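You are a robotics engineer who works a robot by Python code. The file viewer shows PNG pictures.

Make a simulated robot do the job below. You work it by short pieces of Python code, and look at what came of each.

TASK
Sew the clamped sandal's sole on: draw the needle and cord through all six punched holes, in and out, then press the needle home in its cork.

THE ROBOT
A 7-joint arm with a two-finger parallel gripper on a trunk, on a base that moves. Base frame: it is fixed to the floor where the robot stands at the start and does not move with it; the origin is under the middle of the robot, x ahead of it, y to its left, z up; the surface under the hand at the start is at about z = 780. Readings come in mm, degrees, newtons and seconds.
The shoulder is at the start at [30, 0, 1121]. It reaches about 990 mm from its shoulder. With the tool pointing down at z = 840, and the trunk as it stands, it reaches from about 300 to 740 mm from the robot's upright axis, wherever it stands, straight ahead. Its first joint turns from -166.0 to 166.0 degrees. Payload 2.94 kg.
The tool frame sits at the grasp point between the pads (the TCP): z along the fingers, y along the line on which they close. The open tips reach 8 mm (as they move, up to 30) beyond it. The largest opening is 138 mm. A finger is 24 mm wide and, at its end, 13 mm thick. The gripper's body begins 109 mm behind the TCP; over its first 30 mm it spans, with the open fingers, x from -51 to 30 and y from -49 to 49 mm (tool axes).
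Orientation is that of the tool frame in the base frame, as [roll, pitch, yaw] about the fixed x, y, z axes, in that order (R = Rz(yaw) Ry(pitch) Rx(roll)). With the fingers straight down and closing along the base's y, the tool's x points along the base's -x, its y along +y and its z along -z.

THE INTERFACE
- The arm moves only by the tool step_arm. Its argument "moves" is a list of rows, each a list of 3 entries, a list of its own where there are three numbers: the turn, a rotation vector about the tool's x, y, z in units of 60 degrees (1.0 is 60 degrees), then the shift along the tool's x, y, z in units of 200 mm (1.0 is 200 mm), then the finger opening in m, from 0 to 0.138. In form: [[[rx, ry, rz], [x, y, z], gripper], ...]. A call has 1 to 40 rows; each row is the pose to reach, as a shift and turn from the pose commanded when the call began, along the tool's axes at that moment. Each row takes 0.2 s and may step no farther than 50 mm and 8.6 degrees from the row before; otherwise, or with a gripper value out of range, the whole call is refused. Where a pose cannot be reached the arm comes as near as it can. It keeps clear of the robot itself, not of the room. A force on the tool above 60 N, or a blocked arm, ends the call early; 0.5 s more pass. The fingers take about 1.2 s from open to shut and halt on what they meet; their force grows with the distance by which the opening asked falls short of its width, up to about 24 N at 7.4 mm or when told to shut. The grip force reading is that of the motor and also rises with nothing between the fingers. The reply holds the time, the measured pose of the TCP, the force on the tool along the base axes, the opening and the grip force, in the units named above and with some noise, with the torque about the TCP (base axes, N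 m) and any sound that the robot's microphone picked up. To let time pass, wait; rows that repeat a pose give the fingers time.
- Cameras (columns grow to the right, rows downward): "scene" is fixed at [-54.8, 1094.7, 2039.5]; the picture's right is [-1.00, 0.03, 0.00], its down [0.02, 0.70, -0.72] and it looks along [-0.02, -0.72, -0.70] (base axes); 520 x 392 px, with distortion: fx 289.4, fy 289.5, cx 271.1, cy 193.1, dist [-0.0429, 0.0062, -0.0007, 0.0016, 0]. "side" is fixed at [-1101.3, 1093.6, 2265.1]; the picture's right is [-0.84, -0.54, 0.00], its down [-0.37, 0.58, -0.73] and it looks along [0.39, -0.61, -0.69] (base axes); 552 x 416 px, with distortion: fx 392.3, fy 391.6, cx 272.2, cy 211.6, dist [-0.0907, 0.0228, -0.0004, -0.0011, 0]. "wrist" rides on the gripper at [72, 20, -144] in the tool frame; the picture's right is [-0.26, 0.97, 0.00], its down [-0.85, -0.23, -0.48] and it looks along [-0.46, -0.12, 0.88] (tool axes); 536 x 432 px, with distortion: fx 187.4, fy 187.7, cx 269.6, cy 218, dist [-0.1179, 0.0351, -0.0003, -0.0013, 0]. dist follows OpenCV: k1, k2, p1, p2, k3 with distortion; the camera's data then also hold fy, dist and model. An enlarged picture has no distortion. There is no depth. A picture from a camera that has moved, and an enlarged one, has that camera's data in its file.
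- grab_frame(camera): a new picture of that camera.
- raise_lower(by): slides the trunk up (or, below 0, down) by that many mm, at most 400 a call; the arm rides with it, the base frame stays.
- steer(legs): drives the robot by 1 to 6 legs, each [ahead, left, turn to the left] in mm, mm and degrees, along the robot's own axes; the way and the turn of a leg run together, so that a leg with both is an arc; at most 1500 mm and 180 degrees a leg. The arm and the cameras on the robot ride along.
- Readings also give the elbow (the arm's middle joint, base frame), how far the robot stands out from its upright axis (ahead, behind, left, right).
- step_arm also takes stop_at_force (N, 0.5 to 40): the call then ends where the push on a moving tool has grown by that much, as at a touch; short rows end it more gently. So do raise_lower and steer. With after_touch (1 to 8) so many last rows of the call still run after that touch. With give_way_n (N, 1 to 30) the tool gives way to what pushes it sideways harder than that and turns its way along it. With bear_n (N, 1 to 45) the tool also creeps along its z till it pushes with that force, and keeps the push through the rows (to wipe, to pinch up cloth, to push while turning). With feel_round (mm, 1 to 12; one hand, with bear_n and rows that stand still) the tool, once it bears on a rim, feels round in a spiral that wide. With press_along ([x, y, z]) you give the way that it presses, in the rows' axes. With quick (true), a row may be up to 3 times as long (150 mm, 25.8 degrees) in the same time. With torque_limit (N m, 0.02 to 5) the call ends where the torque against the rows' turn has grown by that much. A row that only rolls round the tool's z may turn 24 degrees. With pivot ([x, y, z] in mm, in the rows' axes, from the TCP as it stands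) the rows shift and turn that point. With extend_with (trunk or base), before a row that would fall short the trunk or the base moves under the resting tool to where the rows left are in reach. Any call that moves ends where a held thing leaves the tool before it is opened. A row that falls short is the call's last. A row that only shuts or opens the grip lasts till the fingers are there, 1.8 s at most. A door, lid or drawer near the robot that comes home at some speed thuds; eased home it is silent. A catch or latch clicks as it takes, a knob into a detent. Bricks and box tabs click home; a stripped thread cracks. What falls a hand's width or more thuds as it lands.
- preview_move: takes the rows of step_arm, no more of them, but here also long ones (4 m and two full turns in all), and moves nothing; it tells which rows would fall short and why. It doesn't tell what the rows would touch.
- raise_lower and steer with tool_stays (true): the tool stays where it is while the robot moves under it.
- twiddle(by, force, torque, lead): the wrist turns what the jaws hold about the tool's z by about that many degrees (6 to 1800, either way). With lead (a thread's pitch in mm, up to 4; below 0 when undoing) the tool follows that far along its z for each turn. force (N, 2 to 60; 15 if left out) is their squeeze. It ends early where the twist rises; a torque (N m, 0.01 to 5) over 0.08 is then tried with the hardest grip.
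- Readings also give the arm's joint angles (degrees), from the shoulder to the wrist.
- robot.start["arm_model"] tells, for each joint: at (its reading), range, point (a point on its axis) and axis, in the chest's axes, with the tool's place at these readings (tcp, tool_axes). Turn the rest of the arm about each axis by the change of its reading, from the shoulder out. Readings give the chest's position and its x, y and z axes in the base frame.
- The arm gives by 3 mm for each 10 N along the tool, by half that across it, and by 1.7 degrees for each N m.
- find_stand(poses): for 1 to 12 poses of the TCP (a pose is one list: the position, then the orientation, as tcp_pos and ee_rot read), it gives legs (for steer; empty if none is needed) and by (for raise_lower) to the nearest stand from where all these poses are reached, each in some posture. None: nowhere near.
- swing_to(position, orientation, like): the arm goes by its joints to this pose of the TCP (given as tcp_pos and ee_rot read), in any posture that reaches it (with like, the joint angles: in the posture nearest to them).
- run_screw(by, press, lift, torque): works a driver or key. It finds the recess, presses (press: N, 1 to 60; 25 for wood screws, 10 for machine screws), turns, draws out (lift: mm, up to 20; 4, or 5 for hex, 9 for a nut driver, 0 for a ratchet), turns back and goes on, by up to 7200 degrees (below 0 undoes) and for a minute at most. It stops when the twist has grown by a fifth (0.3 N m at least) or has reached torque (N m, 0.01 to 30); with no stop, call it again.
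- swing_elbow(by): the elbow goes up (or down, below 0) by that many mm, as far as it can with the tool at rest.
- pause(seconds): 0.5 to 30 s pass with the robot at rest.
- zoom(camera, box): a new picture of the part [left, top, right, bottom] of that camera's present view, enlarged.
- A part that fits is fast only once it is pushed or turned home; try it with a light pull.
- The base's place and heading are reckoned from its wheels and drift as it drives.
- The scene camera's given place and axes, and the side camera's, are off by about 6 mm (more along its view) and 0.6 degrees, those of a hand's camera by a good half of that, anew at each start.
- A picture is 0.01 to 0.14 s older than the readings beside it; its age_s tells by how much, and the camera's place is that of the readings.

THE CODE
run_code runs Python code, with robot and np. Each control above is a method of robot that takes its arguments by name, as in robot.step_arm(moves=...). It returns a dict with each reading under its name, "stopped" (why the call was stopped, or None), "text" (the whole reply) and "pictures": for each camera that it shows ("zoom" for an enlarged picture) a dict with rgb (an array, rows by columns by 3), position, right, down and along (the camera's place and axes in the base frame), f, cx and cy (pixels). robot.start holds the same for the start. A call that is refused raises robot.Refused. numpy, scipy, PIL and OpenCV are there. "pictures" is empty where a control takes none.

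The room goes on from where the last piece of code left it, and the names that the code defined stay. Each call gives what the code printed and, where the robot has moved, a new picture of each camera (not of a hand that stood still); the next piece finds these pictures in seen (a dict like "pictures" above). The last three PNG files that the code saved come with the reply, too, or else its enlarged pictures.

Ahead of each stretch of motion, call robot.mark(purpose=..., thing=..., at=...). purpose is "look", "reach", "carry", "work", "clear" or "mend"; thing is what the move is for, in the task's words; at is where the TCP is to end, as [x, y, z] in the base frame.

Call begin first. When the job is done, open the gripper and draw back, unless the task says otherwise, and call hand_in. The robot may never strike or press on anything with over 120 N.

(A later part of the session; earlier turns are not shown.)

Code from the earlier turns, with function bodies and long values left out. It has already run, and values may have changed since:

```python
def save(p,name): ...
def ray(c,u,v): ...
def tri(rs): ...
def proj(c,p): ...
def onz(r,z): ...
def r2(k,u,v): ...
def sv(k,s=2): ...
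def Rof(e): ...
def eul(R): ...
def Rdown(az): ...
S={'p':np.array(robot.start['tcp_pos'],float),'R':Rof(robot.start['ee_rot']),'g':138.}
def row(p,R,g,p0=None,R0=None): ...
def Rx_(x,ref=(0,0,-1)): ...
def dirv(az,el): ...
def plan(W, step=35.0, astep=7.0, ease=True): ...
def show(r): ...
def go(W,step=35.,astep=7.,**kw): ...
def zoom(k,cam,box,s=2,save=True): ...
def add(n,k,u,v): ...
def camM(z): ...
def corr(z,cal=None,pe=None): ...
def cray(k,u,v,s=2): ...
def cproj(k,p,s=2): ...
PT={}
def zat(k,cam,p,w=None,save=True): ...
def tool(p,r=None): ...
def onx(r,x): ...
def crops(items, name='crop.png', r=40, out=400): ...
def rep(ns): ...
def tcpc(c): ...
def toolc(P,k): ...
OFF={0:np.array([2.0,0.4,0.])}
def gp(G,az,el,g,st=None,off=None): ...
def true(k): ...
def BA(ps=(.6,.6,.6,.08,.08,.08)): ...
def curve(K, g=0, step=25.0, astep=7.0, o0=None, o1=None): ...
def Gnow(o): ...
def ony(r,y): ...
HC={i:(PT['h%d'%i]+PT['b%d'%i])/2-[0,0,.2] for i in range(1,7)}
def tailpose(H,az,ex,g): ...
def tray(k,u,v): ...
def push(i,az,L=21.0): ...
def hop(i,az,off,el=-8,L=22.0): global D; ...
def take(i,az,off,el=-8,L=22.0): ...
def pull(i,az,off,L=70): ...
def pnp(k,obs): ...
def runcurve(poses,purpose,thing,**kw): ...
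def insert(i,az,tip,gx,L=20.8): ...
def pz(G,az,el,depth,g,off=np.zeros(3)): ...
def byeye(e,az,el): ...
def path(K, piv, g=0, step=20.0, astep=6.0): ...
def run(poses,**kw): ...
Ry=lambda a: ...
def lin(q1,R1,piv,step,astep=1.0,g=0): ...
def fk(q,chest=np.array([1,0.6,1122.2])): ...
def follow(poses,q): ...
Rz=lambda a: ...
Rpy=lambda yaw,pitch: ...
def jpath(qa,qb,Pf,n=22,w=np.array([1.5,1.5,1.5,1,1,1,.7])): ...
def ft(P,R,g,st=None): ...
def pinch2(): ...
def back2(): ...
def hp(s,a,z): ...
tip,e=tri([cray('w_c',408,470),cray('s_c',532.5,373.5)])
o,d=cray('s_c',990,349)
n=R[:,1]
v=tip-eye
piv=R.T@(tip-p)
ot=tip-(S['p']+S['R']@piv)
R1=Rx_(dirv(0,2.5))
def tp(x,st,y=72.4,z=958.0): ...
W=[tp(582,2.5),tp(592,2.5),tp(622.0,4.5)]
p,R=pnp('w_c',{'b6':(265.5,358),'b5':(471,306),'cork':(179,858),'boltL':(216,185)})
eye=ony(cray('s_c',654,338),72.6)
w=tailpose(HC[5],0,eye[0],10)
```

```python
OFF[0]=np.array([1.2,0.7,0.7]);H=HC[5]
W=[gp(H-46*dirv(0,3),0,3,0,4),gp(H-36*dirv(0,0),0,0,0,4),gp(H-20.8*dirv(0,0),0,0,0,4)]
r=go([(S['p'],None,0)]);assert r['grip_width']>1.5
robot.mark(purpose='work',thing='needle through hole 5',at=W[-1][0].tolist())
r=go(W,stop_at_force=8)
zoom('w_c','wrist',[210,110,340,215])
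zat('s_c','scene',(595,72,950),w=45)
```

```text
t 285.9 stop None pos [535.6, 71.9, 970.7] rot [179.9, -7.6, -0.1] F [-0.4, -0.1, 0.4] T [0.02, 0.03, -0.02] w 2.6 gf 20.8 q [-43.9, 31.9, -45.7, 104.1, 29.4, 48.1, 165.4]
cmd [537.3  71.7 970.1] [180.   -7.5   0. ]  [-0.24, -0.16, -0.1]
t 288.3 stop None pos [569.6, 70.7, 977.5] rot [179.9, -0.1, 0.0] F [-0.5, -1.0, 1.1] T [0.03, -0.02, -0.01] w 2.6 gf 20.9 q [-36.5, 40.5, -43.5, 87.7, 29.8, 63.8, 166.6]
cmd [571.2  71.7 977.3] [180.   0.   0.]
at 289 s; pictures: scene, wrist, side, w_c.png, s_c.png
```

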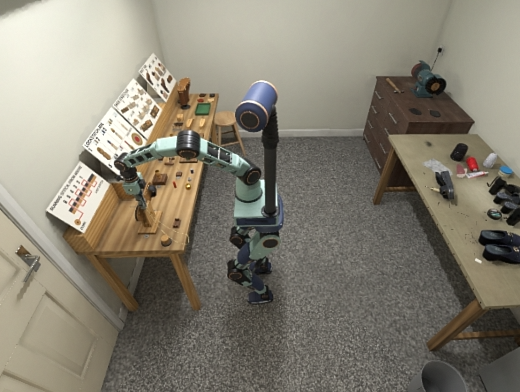

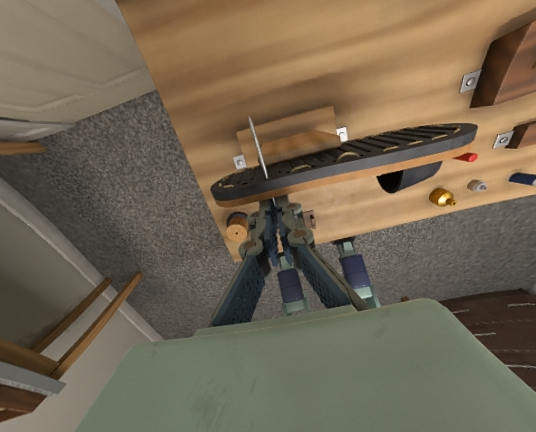

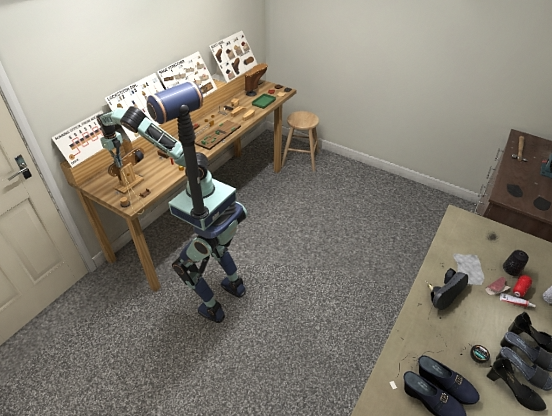

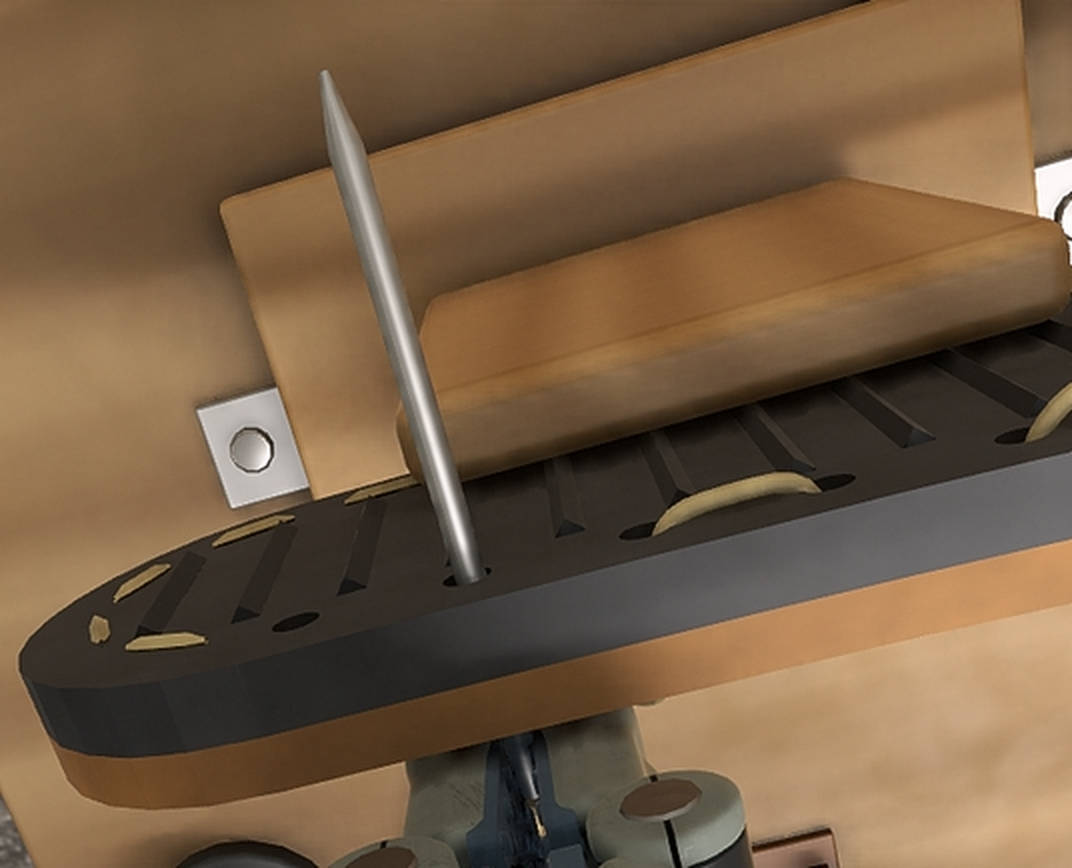

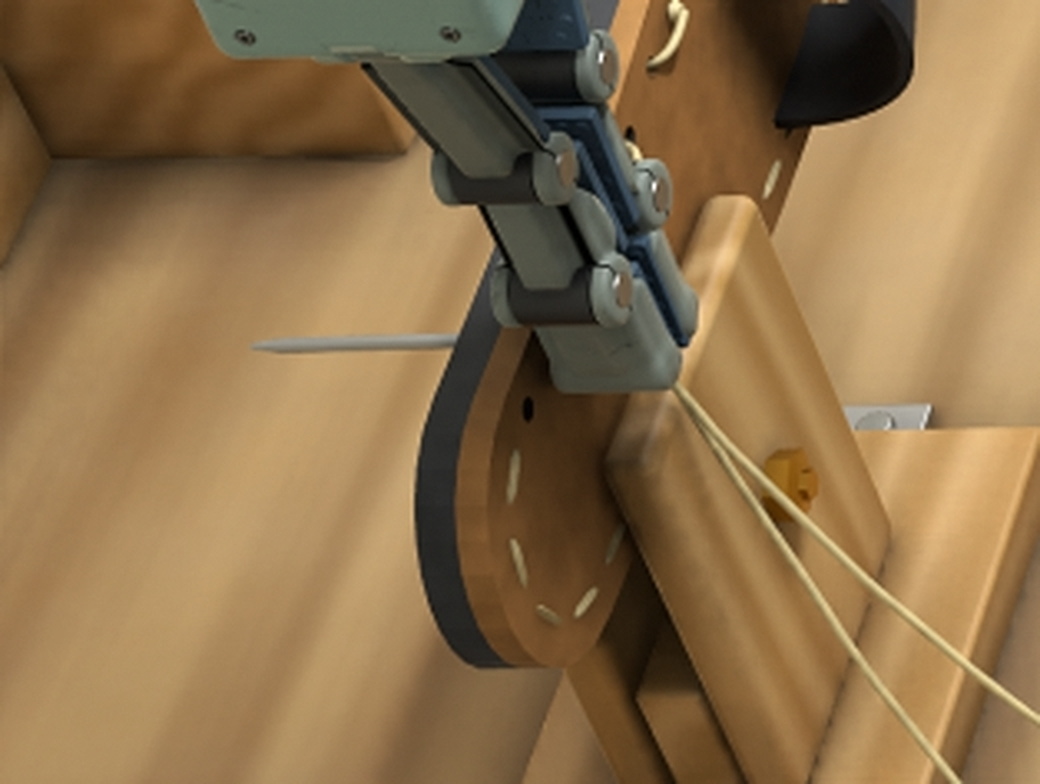

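```python
p,R=pnp('w_c',{'b6':(296,622),'b5':(467,576),'boltL':(252,450)})
print(ony(cray('s_c',250,347),72.6))
off=np.array([0.3,0.4,0.7])
r=hop(5,0,off)
zoom('w_c','wrist',[210,140,340,245])
zat('s_c','scene',(595,72,950),w=45)
```

```text
res [-0.  -0.7 -0.   1.   0.3 -0.3] true-cmd [-0.3  0.1  1.5] [179.9  -0.    0. ]
[653.5  72.6 957.9]
t 290.9 stop None pos [617.9, 70.8, 993.8] rot [179.7, 7.8, 0.0] F [0.3, 0.2, 0.2] T [0.01, 0.02, 0.02] w 12.5 gf 0.2 q [-26.3, 52.6, -40.7, 61.5, 30.6, 83.9, 170.5]
cmd [618.6  72.  992.4] [180.   8.   0.]
at 291 s; pictures: scene, wrist, side, w_c.png, s_c.png
```

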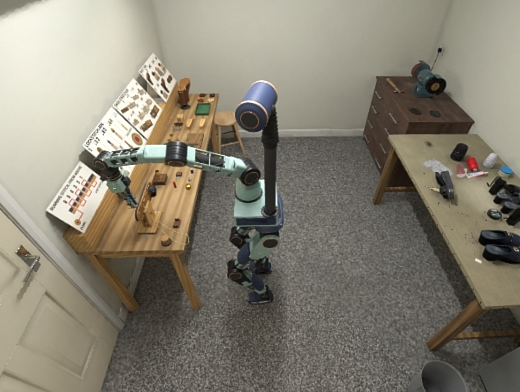

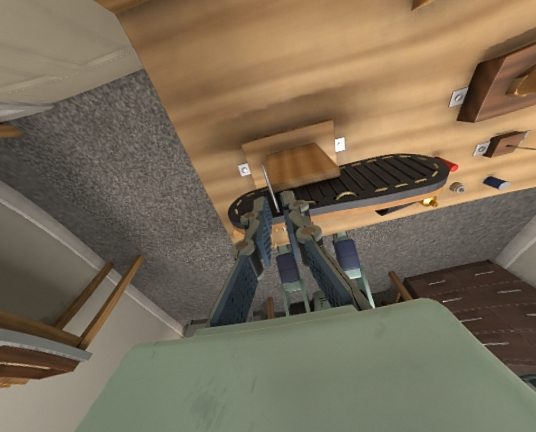

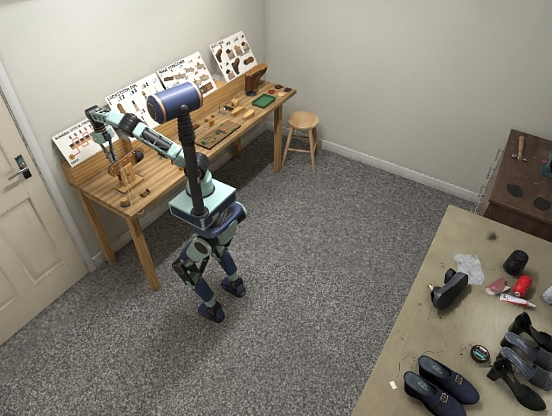

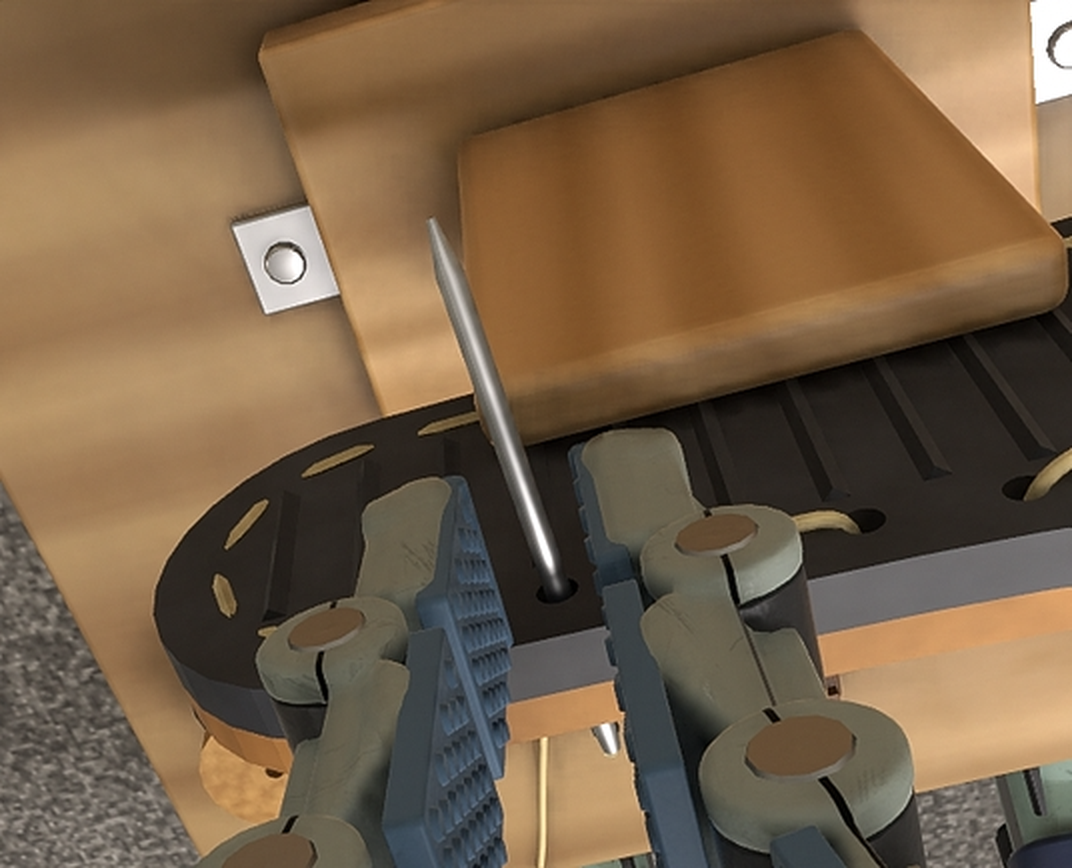

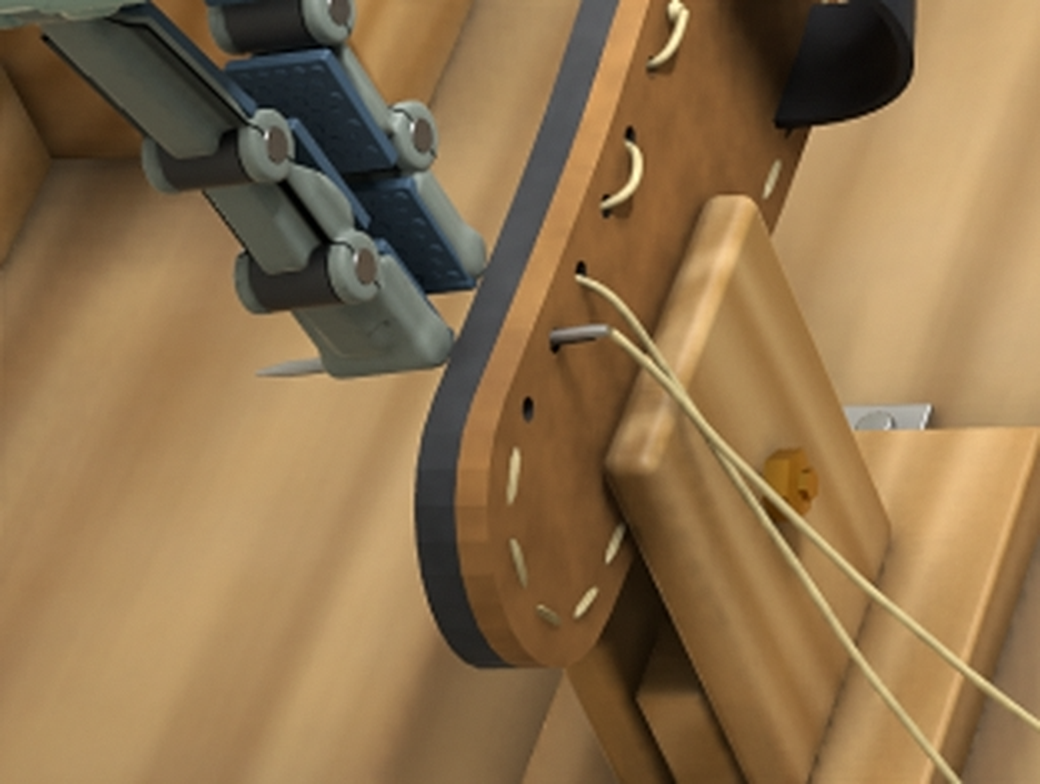

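```python
p,R=pnp('w_c',{'b5':(557,590),'b3':(865,521),'b2':(1025,488),'boltL':(285,263)})
t,e=tri([cray('w_c',430,217),cray('s_c',256,376)]);print(t,e)
off=np.round(p-S['p'],1);print(off);assert np.abs(off).max()<2.5
take(5,0,off,L=22.0)
r=pull(5,0,off,L=60)
zoom('w_c','wrist',[210,140,340,245])
zat('s_c','scene',(595,72,950),w=60)
```

```text
res [ 0.8  0.4 -1.4 -0.3  1.  -0.4 -0.2  0.1] true-cmd [0.4 0.7 1. ] [179.7   7.9  -0. ]
[653.6  75.3 951.1] [0.07396543089035706, 0.07396543089061103]
[0.4 0.7 1. ]
t 292.1 stop None pos [617.7, 72.4, 974.5] rot [179.8, 7.8, -0.1] F [0.7, 0.6, 0.1] T [-0.01, -0.03, -0.02] w 12.5 gf 0.0 q [-26.6, 53.2, -40.3, 63.3, 31.0, 81.5, 170.0]
cmd [617.5  71.7 975.1] [180.   8.   0.]  
t 292.8 stop None pos [617.6, 72.2, 974.2] rot [179.8, 7.8, -0.1] F [-0.6, 1.4, 0.8] T [0.0, 0.03, -0.04] w 2.7 gf 20.6 q [-26.6, 53.2, -40.2, 63.4, 31.0, 81.4, 170.0]
cmd [617.5  71.7 975.1] [180.   8.   0.]  [-0.26, 0.42, 0.12]
t 295.1 stop None pos [651.6, 71.8, 977.9] rot [-179.9, -0.1, 0.0] F [-0.7, 0.1, -0.1] T [-0.02, -0.01, 0.04] w 2.7 gf 21.2 q [-26.8, 52.4, -40.5, 63.8, 32.4, 74.1, 169.4]
cmd [652.8  71.7 978.4] [180.   0.   0.]
at 295 s; pictures: scene, wrist, side, w_c.png, s_c.png
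```

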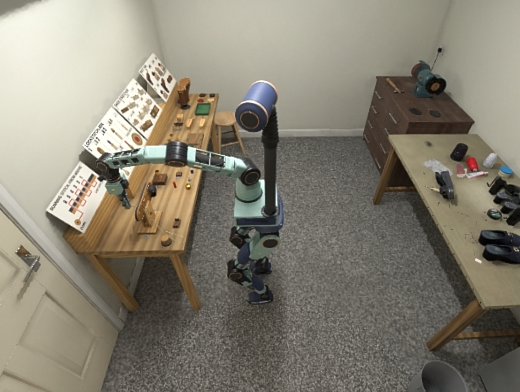

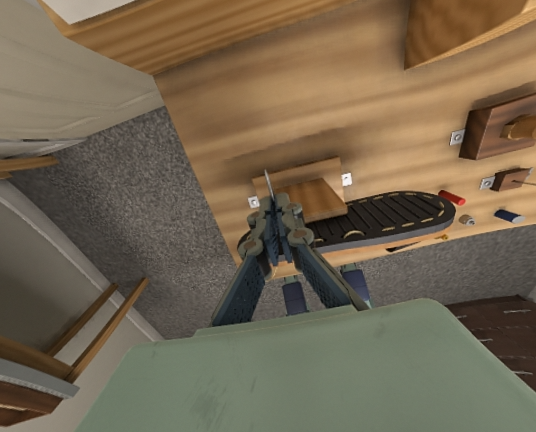

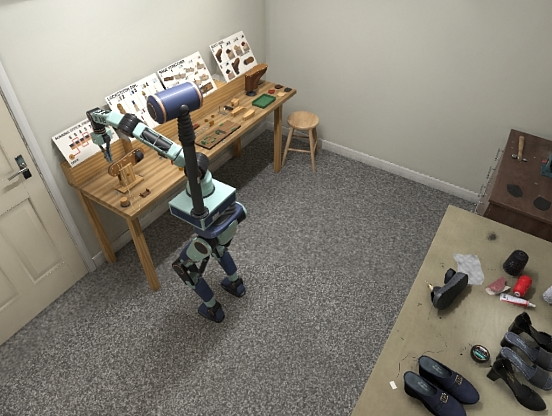

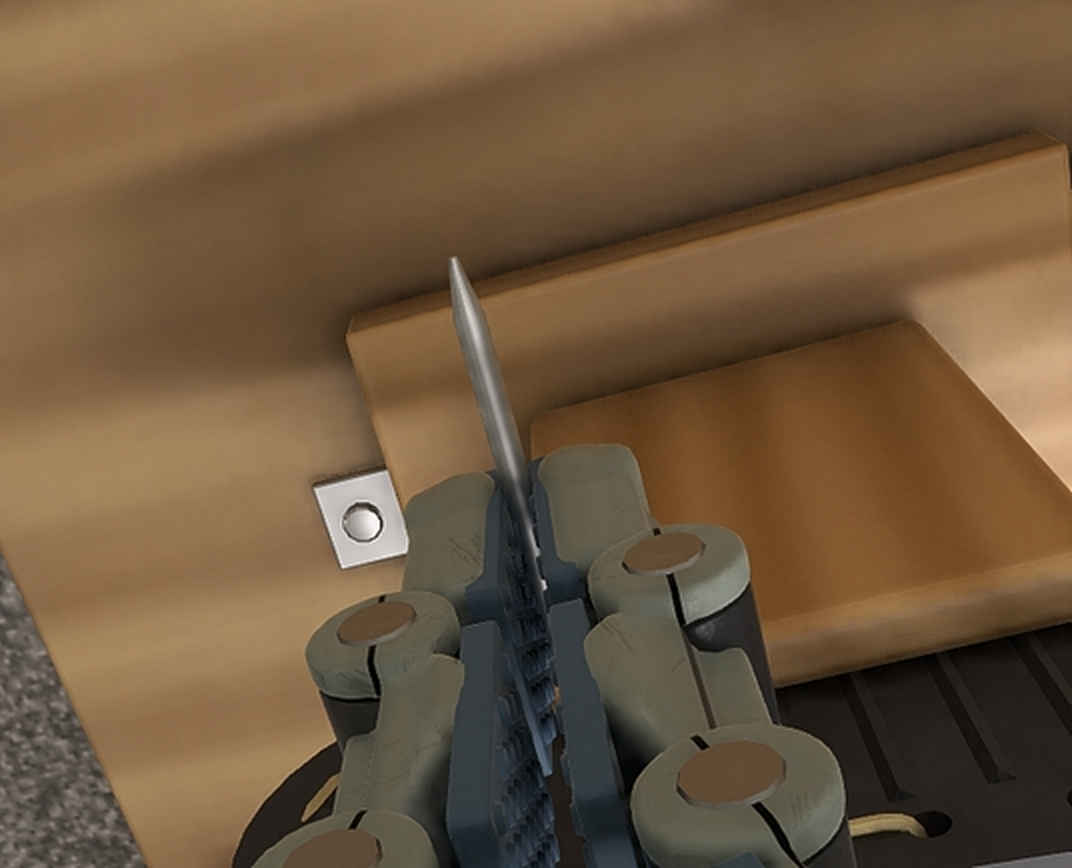

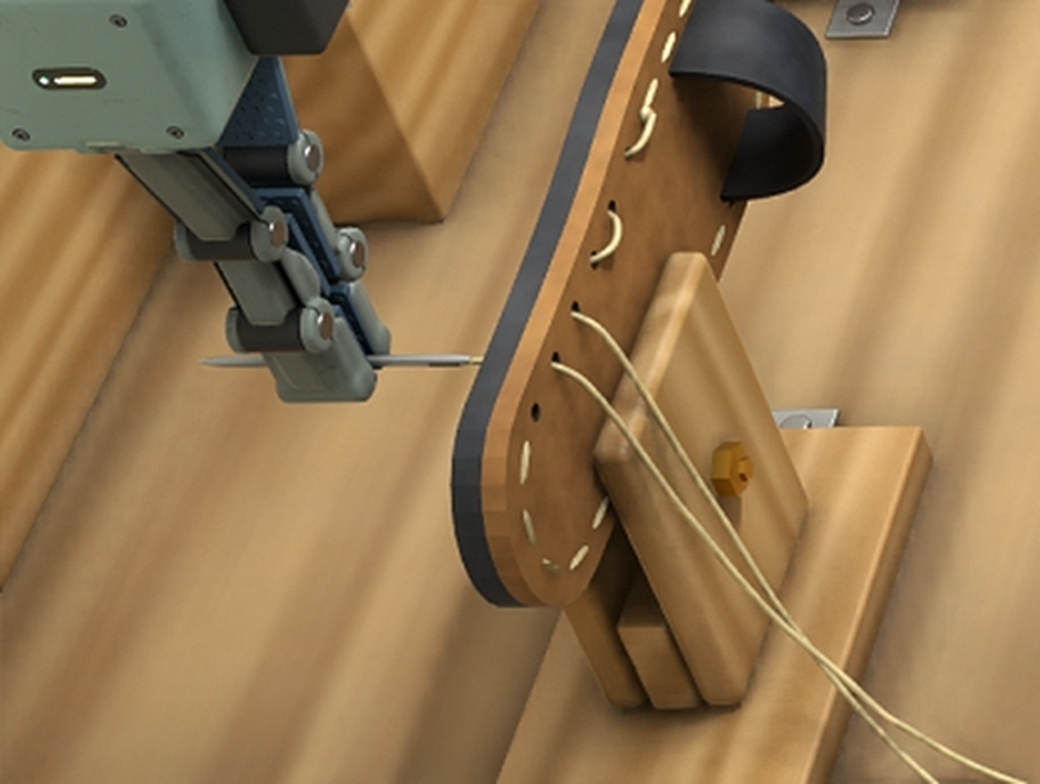

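```python
y=HC[5][1];D=21.0;OFF[180]=np.array([0.3,0.1,0.2])
K=[[*Gnow(off),0,0],[676,y+21,960,22,0],[674,y+80,963,62,0],[657,y+135,965,92,0],[662,y+72,962,140,0],[*(HC[6]+[55,0,0]),179.8,0]]
poses=curve(K,0,25,7,off,OFF[180])
r=runcurve(poses,'carry','needle round to hole 6')
zoom('w_c','wrist',[210,120,340,225])
zat('s_c','scene',(630,90,950),w=40)
zat('d_c','side',(500,80,860),w=100)
```

```text
28 every row is in reach
t 301.3 stop None pos [646.7, 94.2, 977.9] rot [-179.9, 0.1, -179.9] F [0.5, 0.5, -0.2] T [0.03, -0.01, 0.01] w 2.7 gf 20.5 q [-13.2, 46.6, -8.4, 64.7, 6.4, 69.0, 5.1]
cmd [647.9  93.1 978.4] [180.    0.  179.8]
at 301 s; pictures: scene, wrist, side, w_c.png, s_c.png, d_c.png
```

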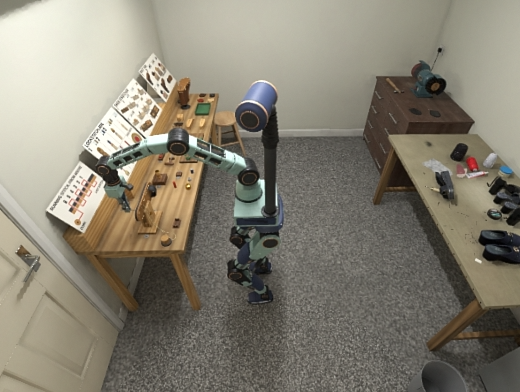

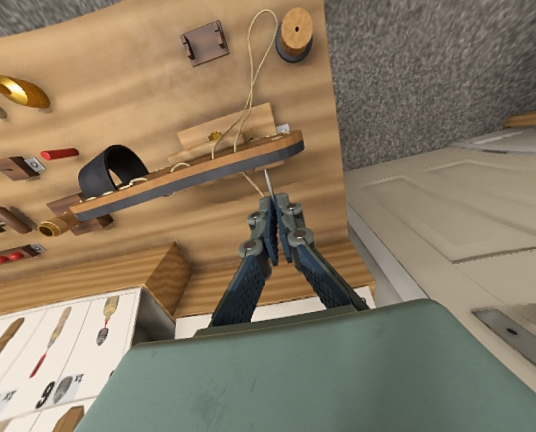

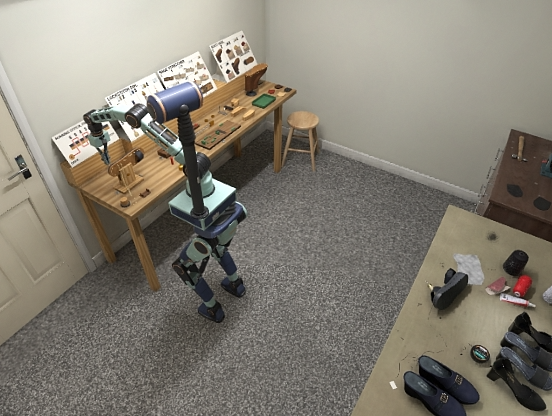

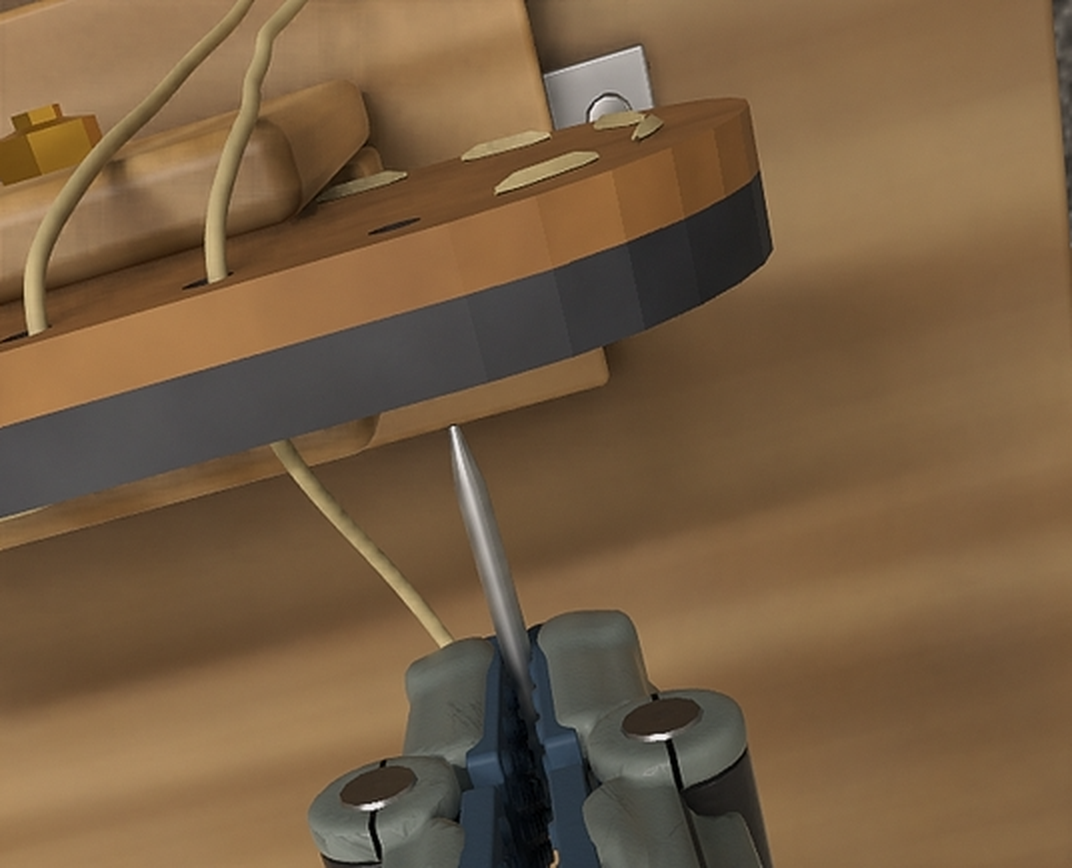

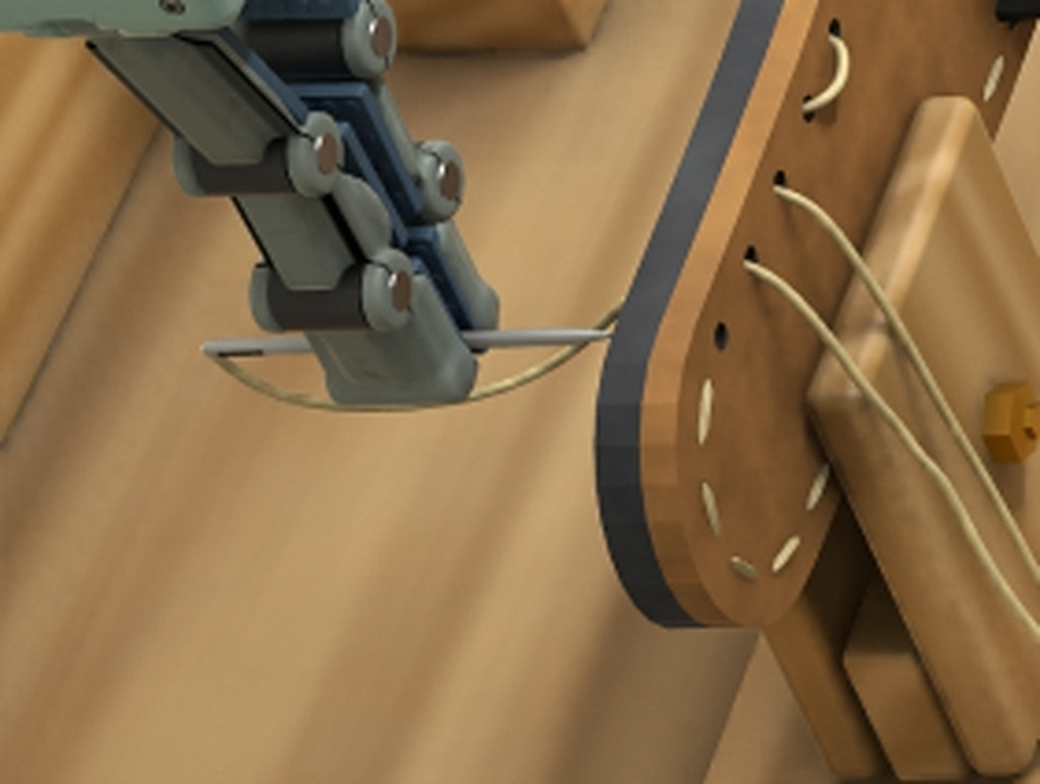

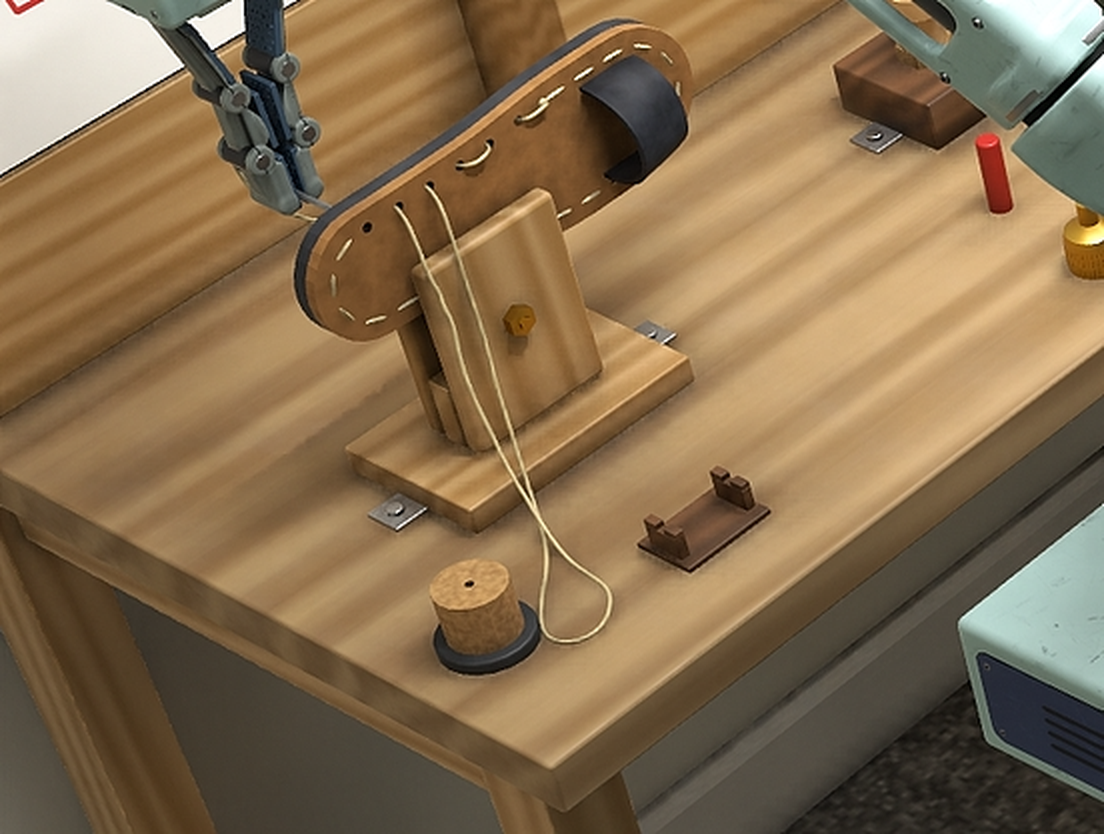

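```python
p,R=pnp('w_c',{'h6':(395,226),'h5':(208,281),'boltL':(609,112)})
tip,e=tri([cray('w_c',453,426),cray('s_c',612,335)]);print(tip,e,R.T@(tip-p),HC[6],PT['b6'],PT['h6'])
o,d=cray('s_c',203,349);n=R[:,1];eye=o+d*((p+0.2*n-o)@n)/(d@n);print(eye,R.T@(eye-p))
v=tip-eye;print(np.linalg.norm(v),np.degrees(np.arcsin(v[2]/np.linalg.norm(v))),np.degrees(np.arctan2(v[1],v[0])))
crops([('w_c',453,426),('s_c',612,335),('s_c',203,349),('w_c',395,226)],r=30)
```

```text
res [-0.7 -0.5  0.  -1.3  1.   2.8] true-cmd [-2.8  0.5  0.5] [-179.9    0.3 -180. ]
[606.7  93.4 958.6] [0.12582974218605536, 0.12582974218591642] [38.6 -0.1 20.1] [593.2  93.2 957.6] [601.3  93.2 957.8] [585.1  93.2 957.8]
[688.3  93.7 957.1] [-43.1   0.2  22.1]
81.6830547213923 1.042150687875528 -179.79953253284143
at 301 s; pictures: crop.png
```

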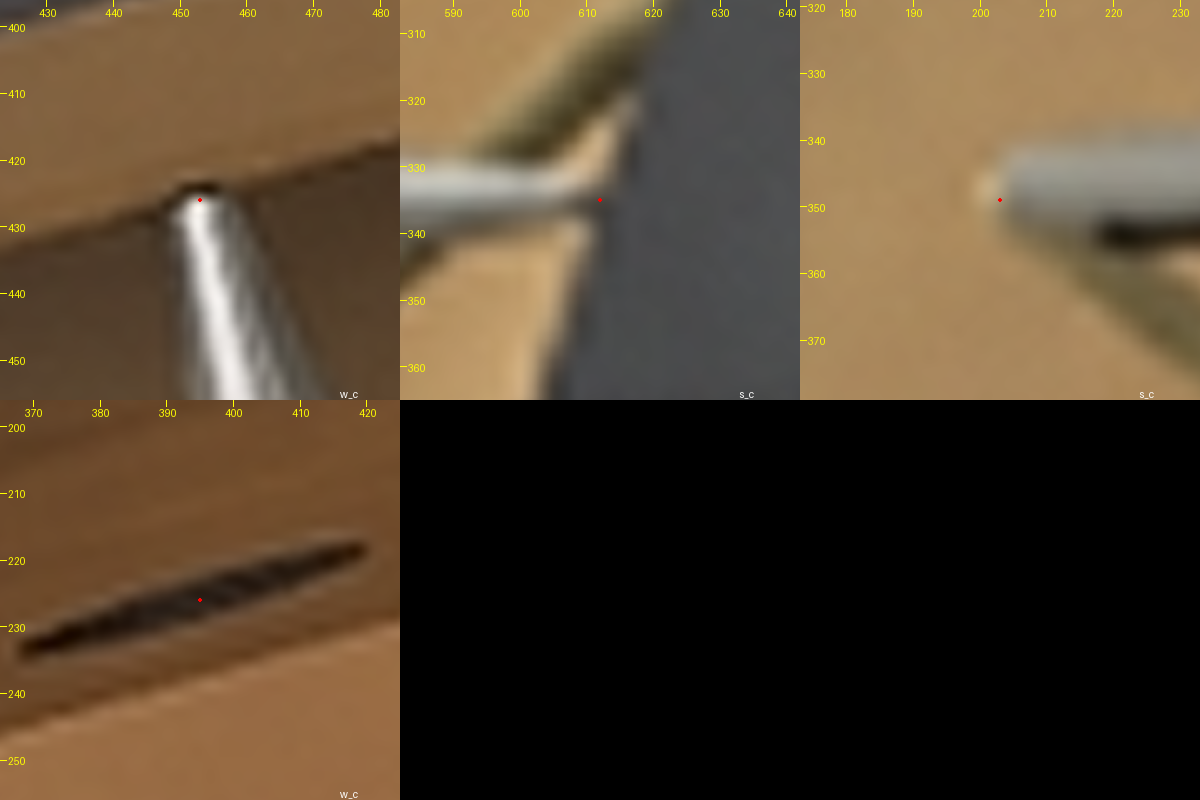

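```python
piv=R.T@(tip-p)
r=insert(6,180,tip-[0,0,0.3],p[0],L=21.1)
zoom('w_c','wrist',[210,120,340,225])
zat('s_c','scene',(615,90,950),w=40)
```

```text
corr [ 0.  -0.3 -0.7] gap 5.355296561130126 travel 30.79766643902635
t 303.9 stop None pos [615.3, 93.4, 977.9] rot [-179.9, 0.1, -180.0] F [0.5, 0.5, -0.3] T [-0.03, 0.03, 0.0] w 2.7 gf 20.1 q [-14.2, 41.3, -8.5, 74.5, 6.0, 64.6, 5.3]
cmd [617.1  92.8 977.8] [180.    0.  179.8]
at 304 s; pictures: scene, wrist, side, w_c.png, s_c.png
```

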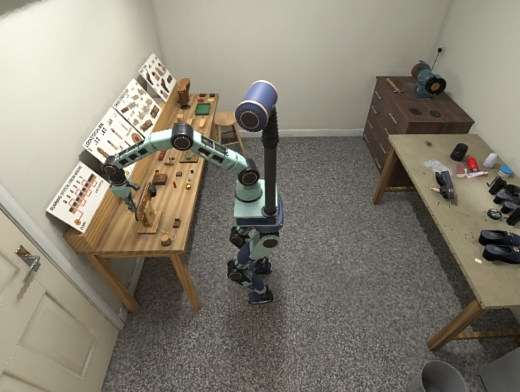

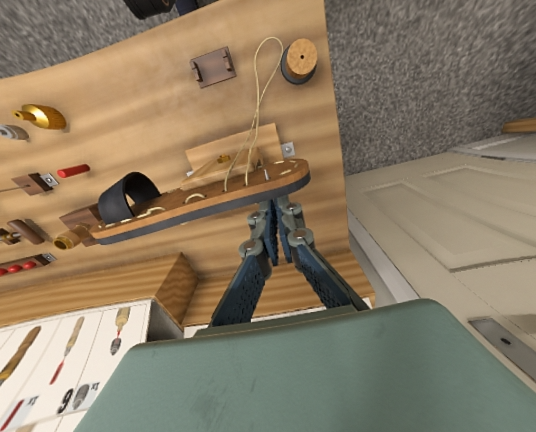

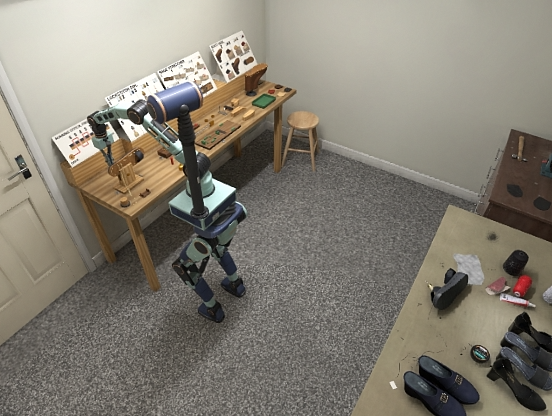

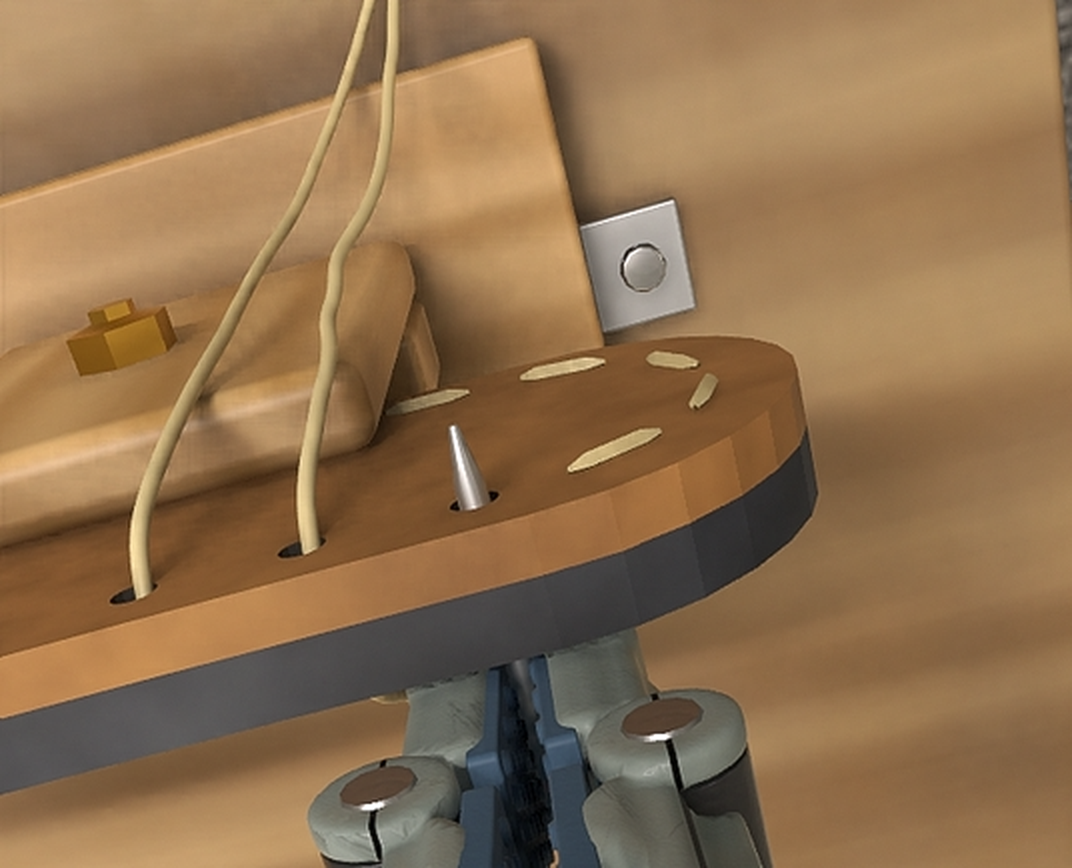

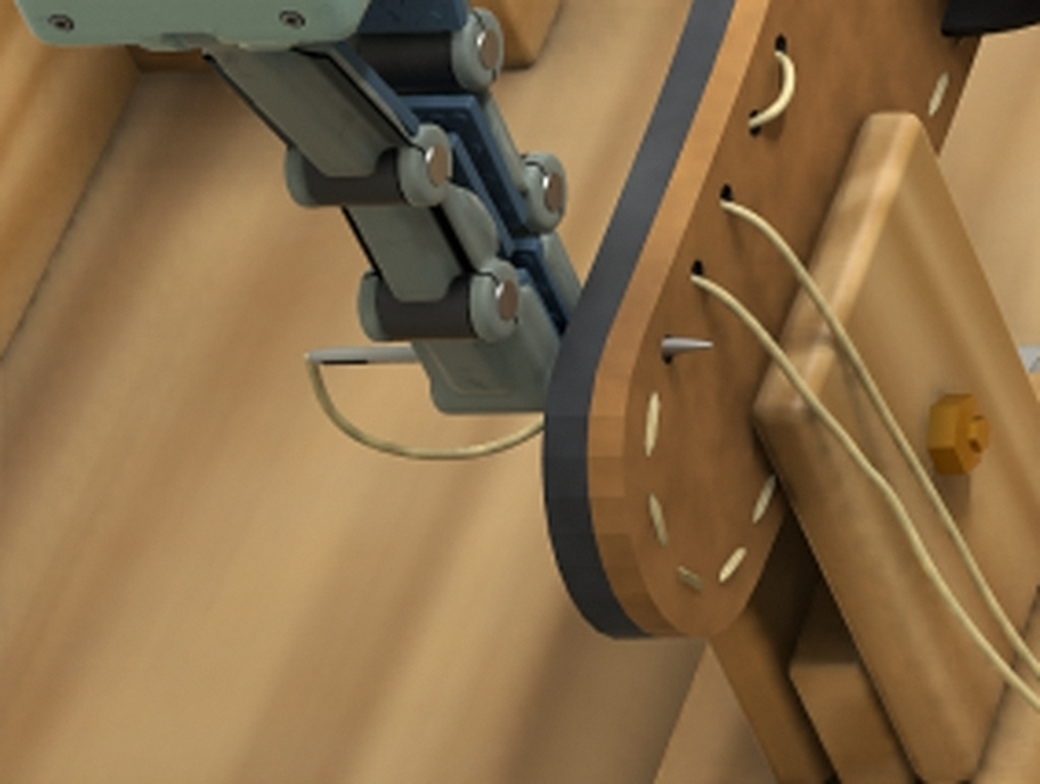

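```python
p,R=pnp('w_c',{'h6':(474,502),'h5':(301,548),'h4':(133,594),'boltL':(643,267)})
eye=ony(cray('s_c',307,356),93.4);print(eye,p+R@piv)
OFF[180]=np.round(p-S['p'],1);OFF[180][0]=-1.8;print(OFF[180])
D=20.1
w=tailpose(HC[6],180,eye[0]+1.0,10)
robot.mark(purpose='reach',thing="needle's tail",at=w[0].tolist())
r=go([(S['p'],None,10),w])
zoom('w_c','wrist',[210,120,340,225])
zat('s_c','scene',(615,90,950),w=40)
```

```text
res [ 0.1 -0.5  0.1  0.1 -0.5 -0.2  0.3  0.7] true-cmd [-2.4  0.3 -0.2] [-179.9    0.1  179.9]
[657.4  93.4 957.8] [576.2  93.1 957.4]
[-1.8  0.3 -0.2]
t 305.6 stop None pos [663.3, 92.7, 969.6] rot [-179.8, -7.7, -180.0] F [-0.1, -0.5, 0.2] T [0.03, -0.03, -0.02] w 9.9 gf 0.0 q [-10.6, 59.2, -7.3, 42.7, 7.1, 86.1, 5.4]
cmd [664.4  92.9 969. ] [180.   -7.5 180. ]
at 306 s; pictures: scene, wrist, side, w_c.png, s_c.png
```

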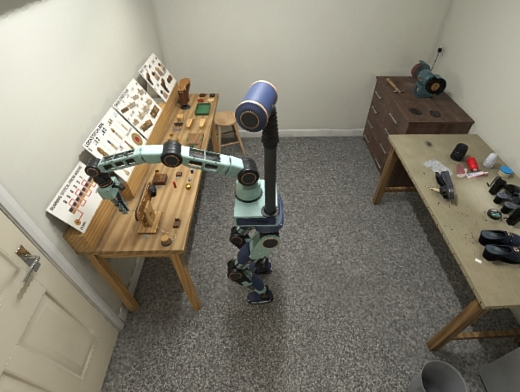

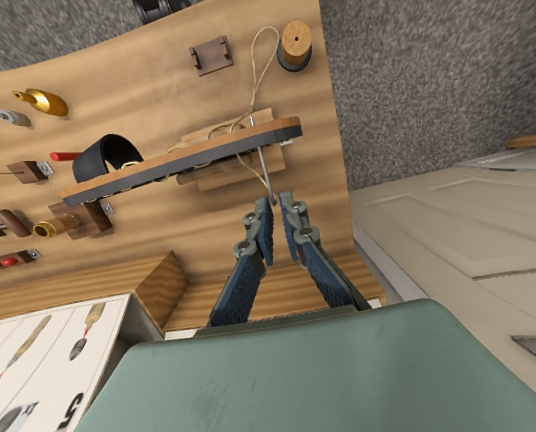

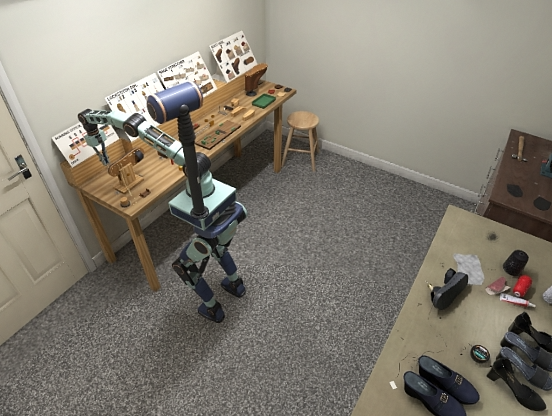

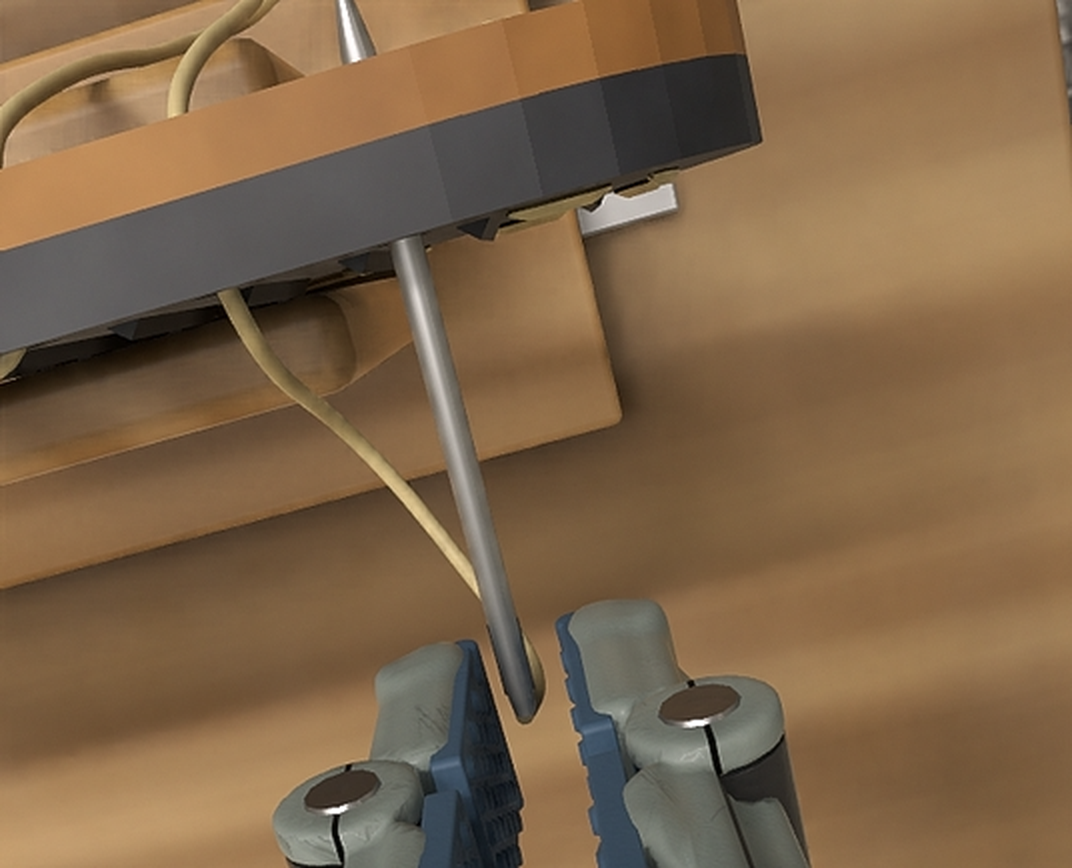

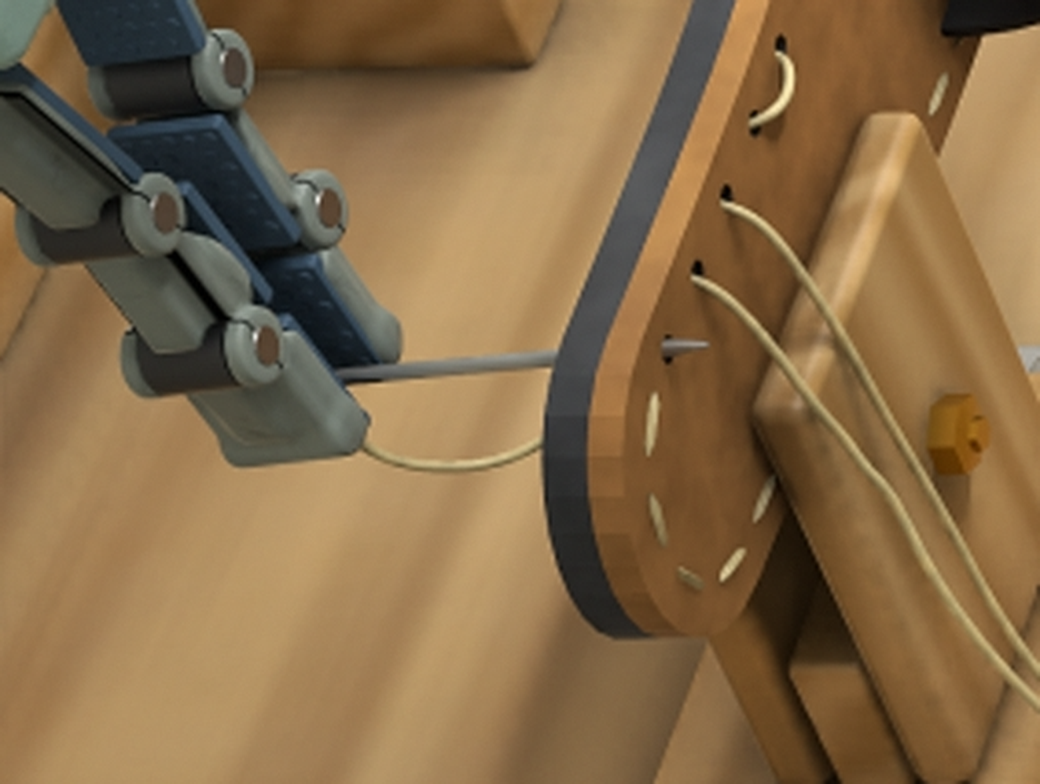

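```python
o,d=tray('w_c',527,720);print(o+d*(20.5-o[2])/d[2])
OFF[180]=np.array([-2.2,0.3,0.0])
r=push(6,180,L=20.9)
zoom('w_c','wrist',[210,110,340,215])
zat('s_c','scene',(580,90,950),w=45)
```

```text
[ 1.2 -1.  20.5]
t 306.8 stop None pos [663.4, 93.0, 969.9] rot [180.0, -7.5, -180.0] F [-1.0, -0.3, -0.6] T [-0.01, -0.02, 0.0] w 3.3 gf 20.7 q [-10.6, 59.0, -7.3, 43.0, 7.1, 85.8, 5.4]
cmd [664.4  92.9 969. ] [180.   -7.5 180. ]  [-0.14, 0.26, -0.38]
t 309.9 stop None pos [616.7, 92.5, 978.8] rot [-179.9, -0.1, 180.0] F [-0.6, 0.3, 0.7] T [0.02, 0.0, -0.01] w 3.3 gf 21.6 q [-14.0, 41.4, -8.2, 74.2, 5.8, 65.0, 5.3]
cmd [616.3  92.9 977.7] [180.   0. 180.]
at 310 s; pictures: scene, wrist, side, w_c.png, s_c.png
```

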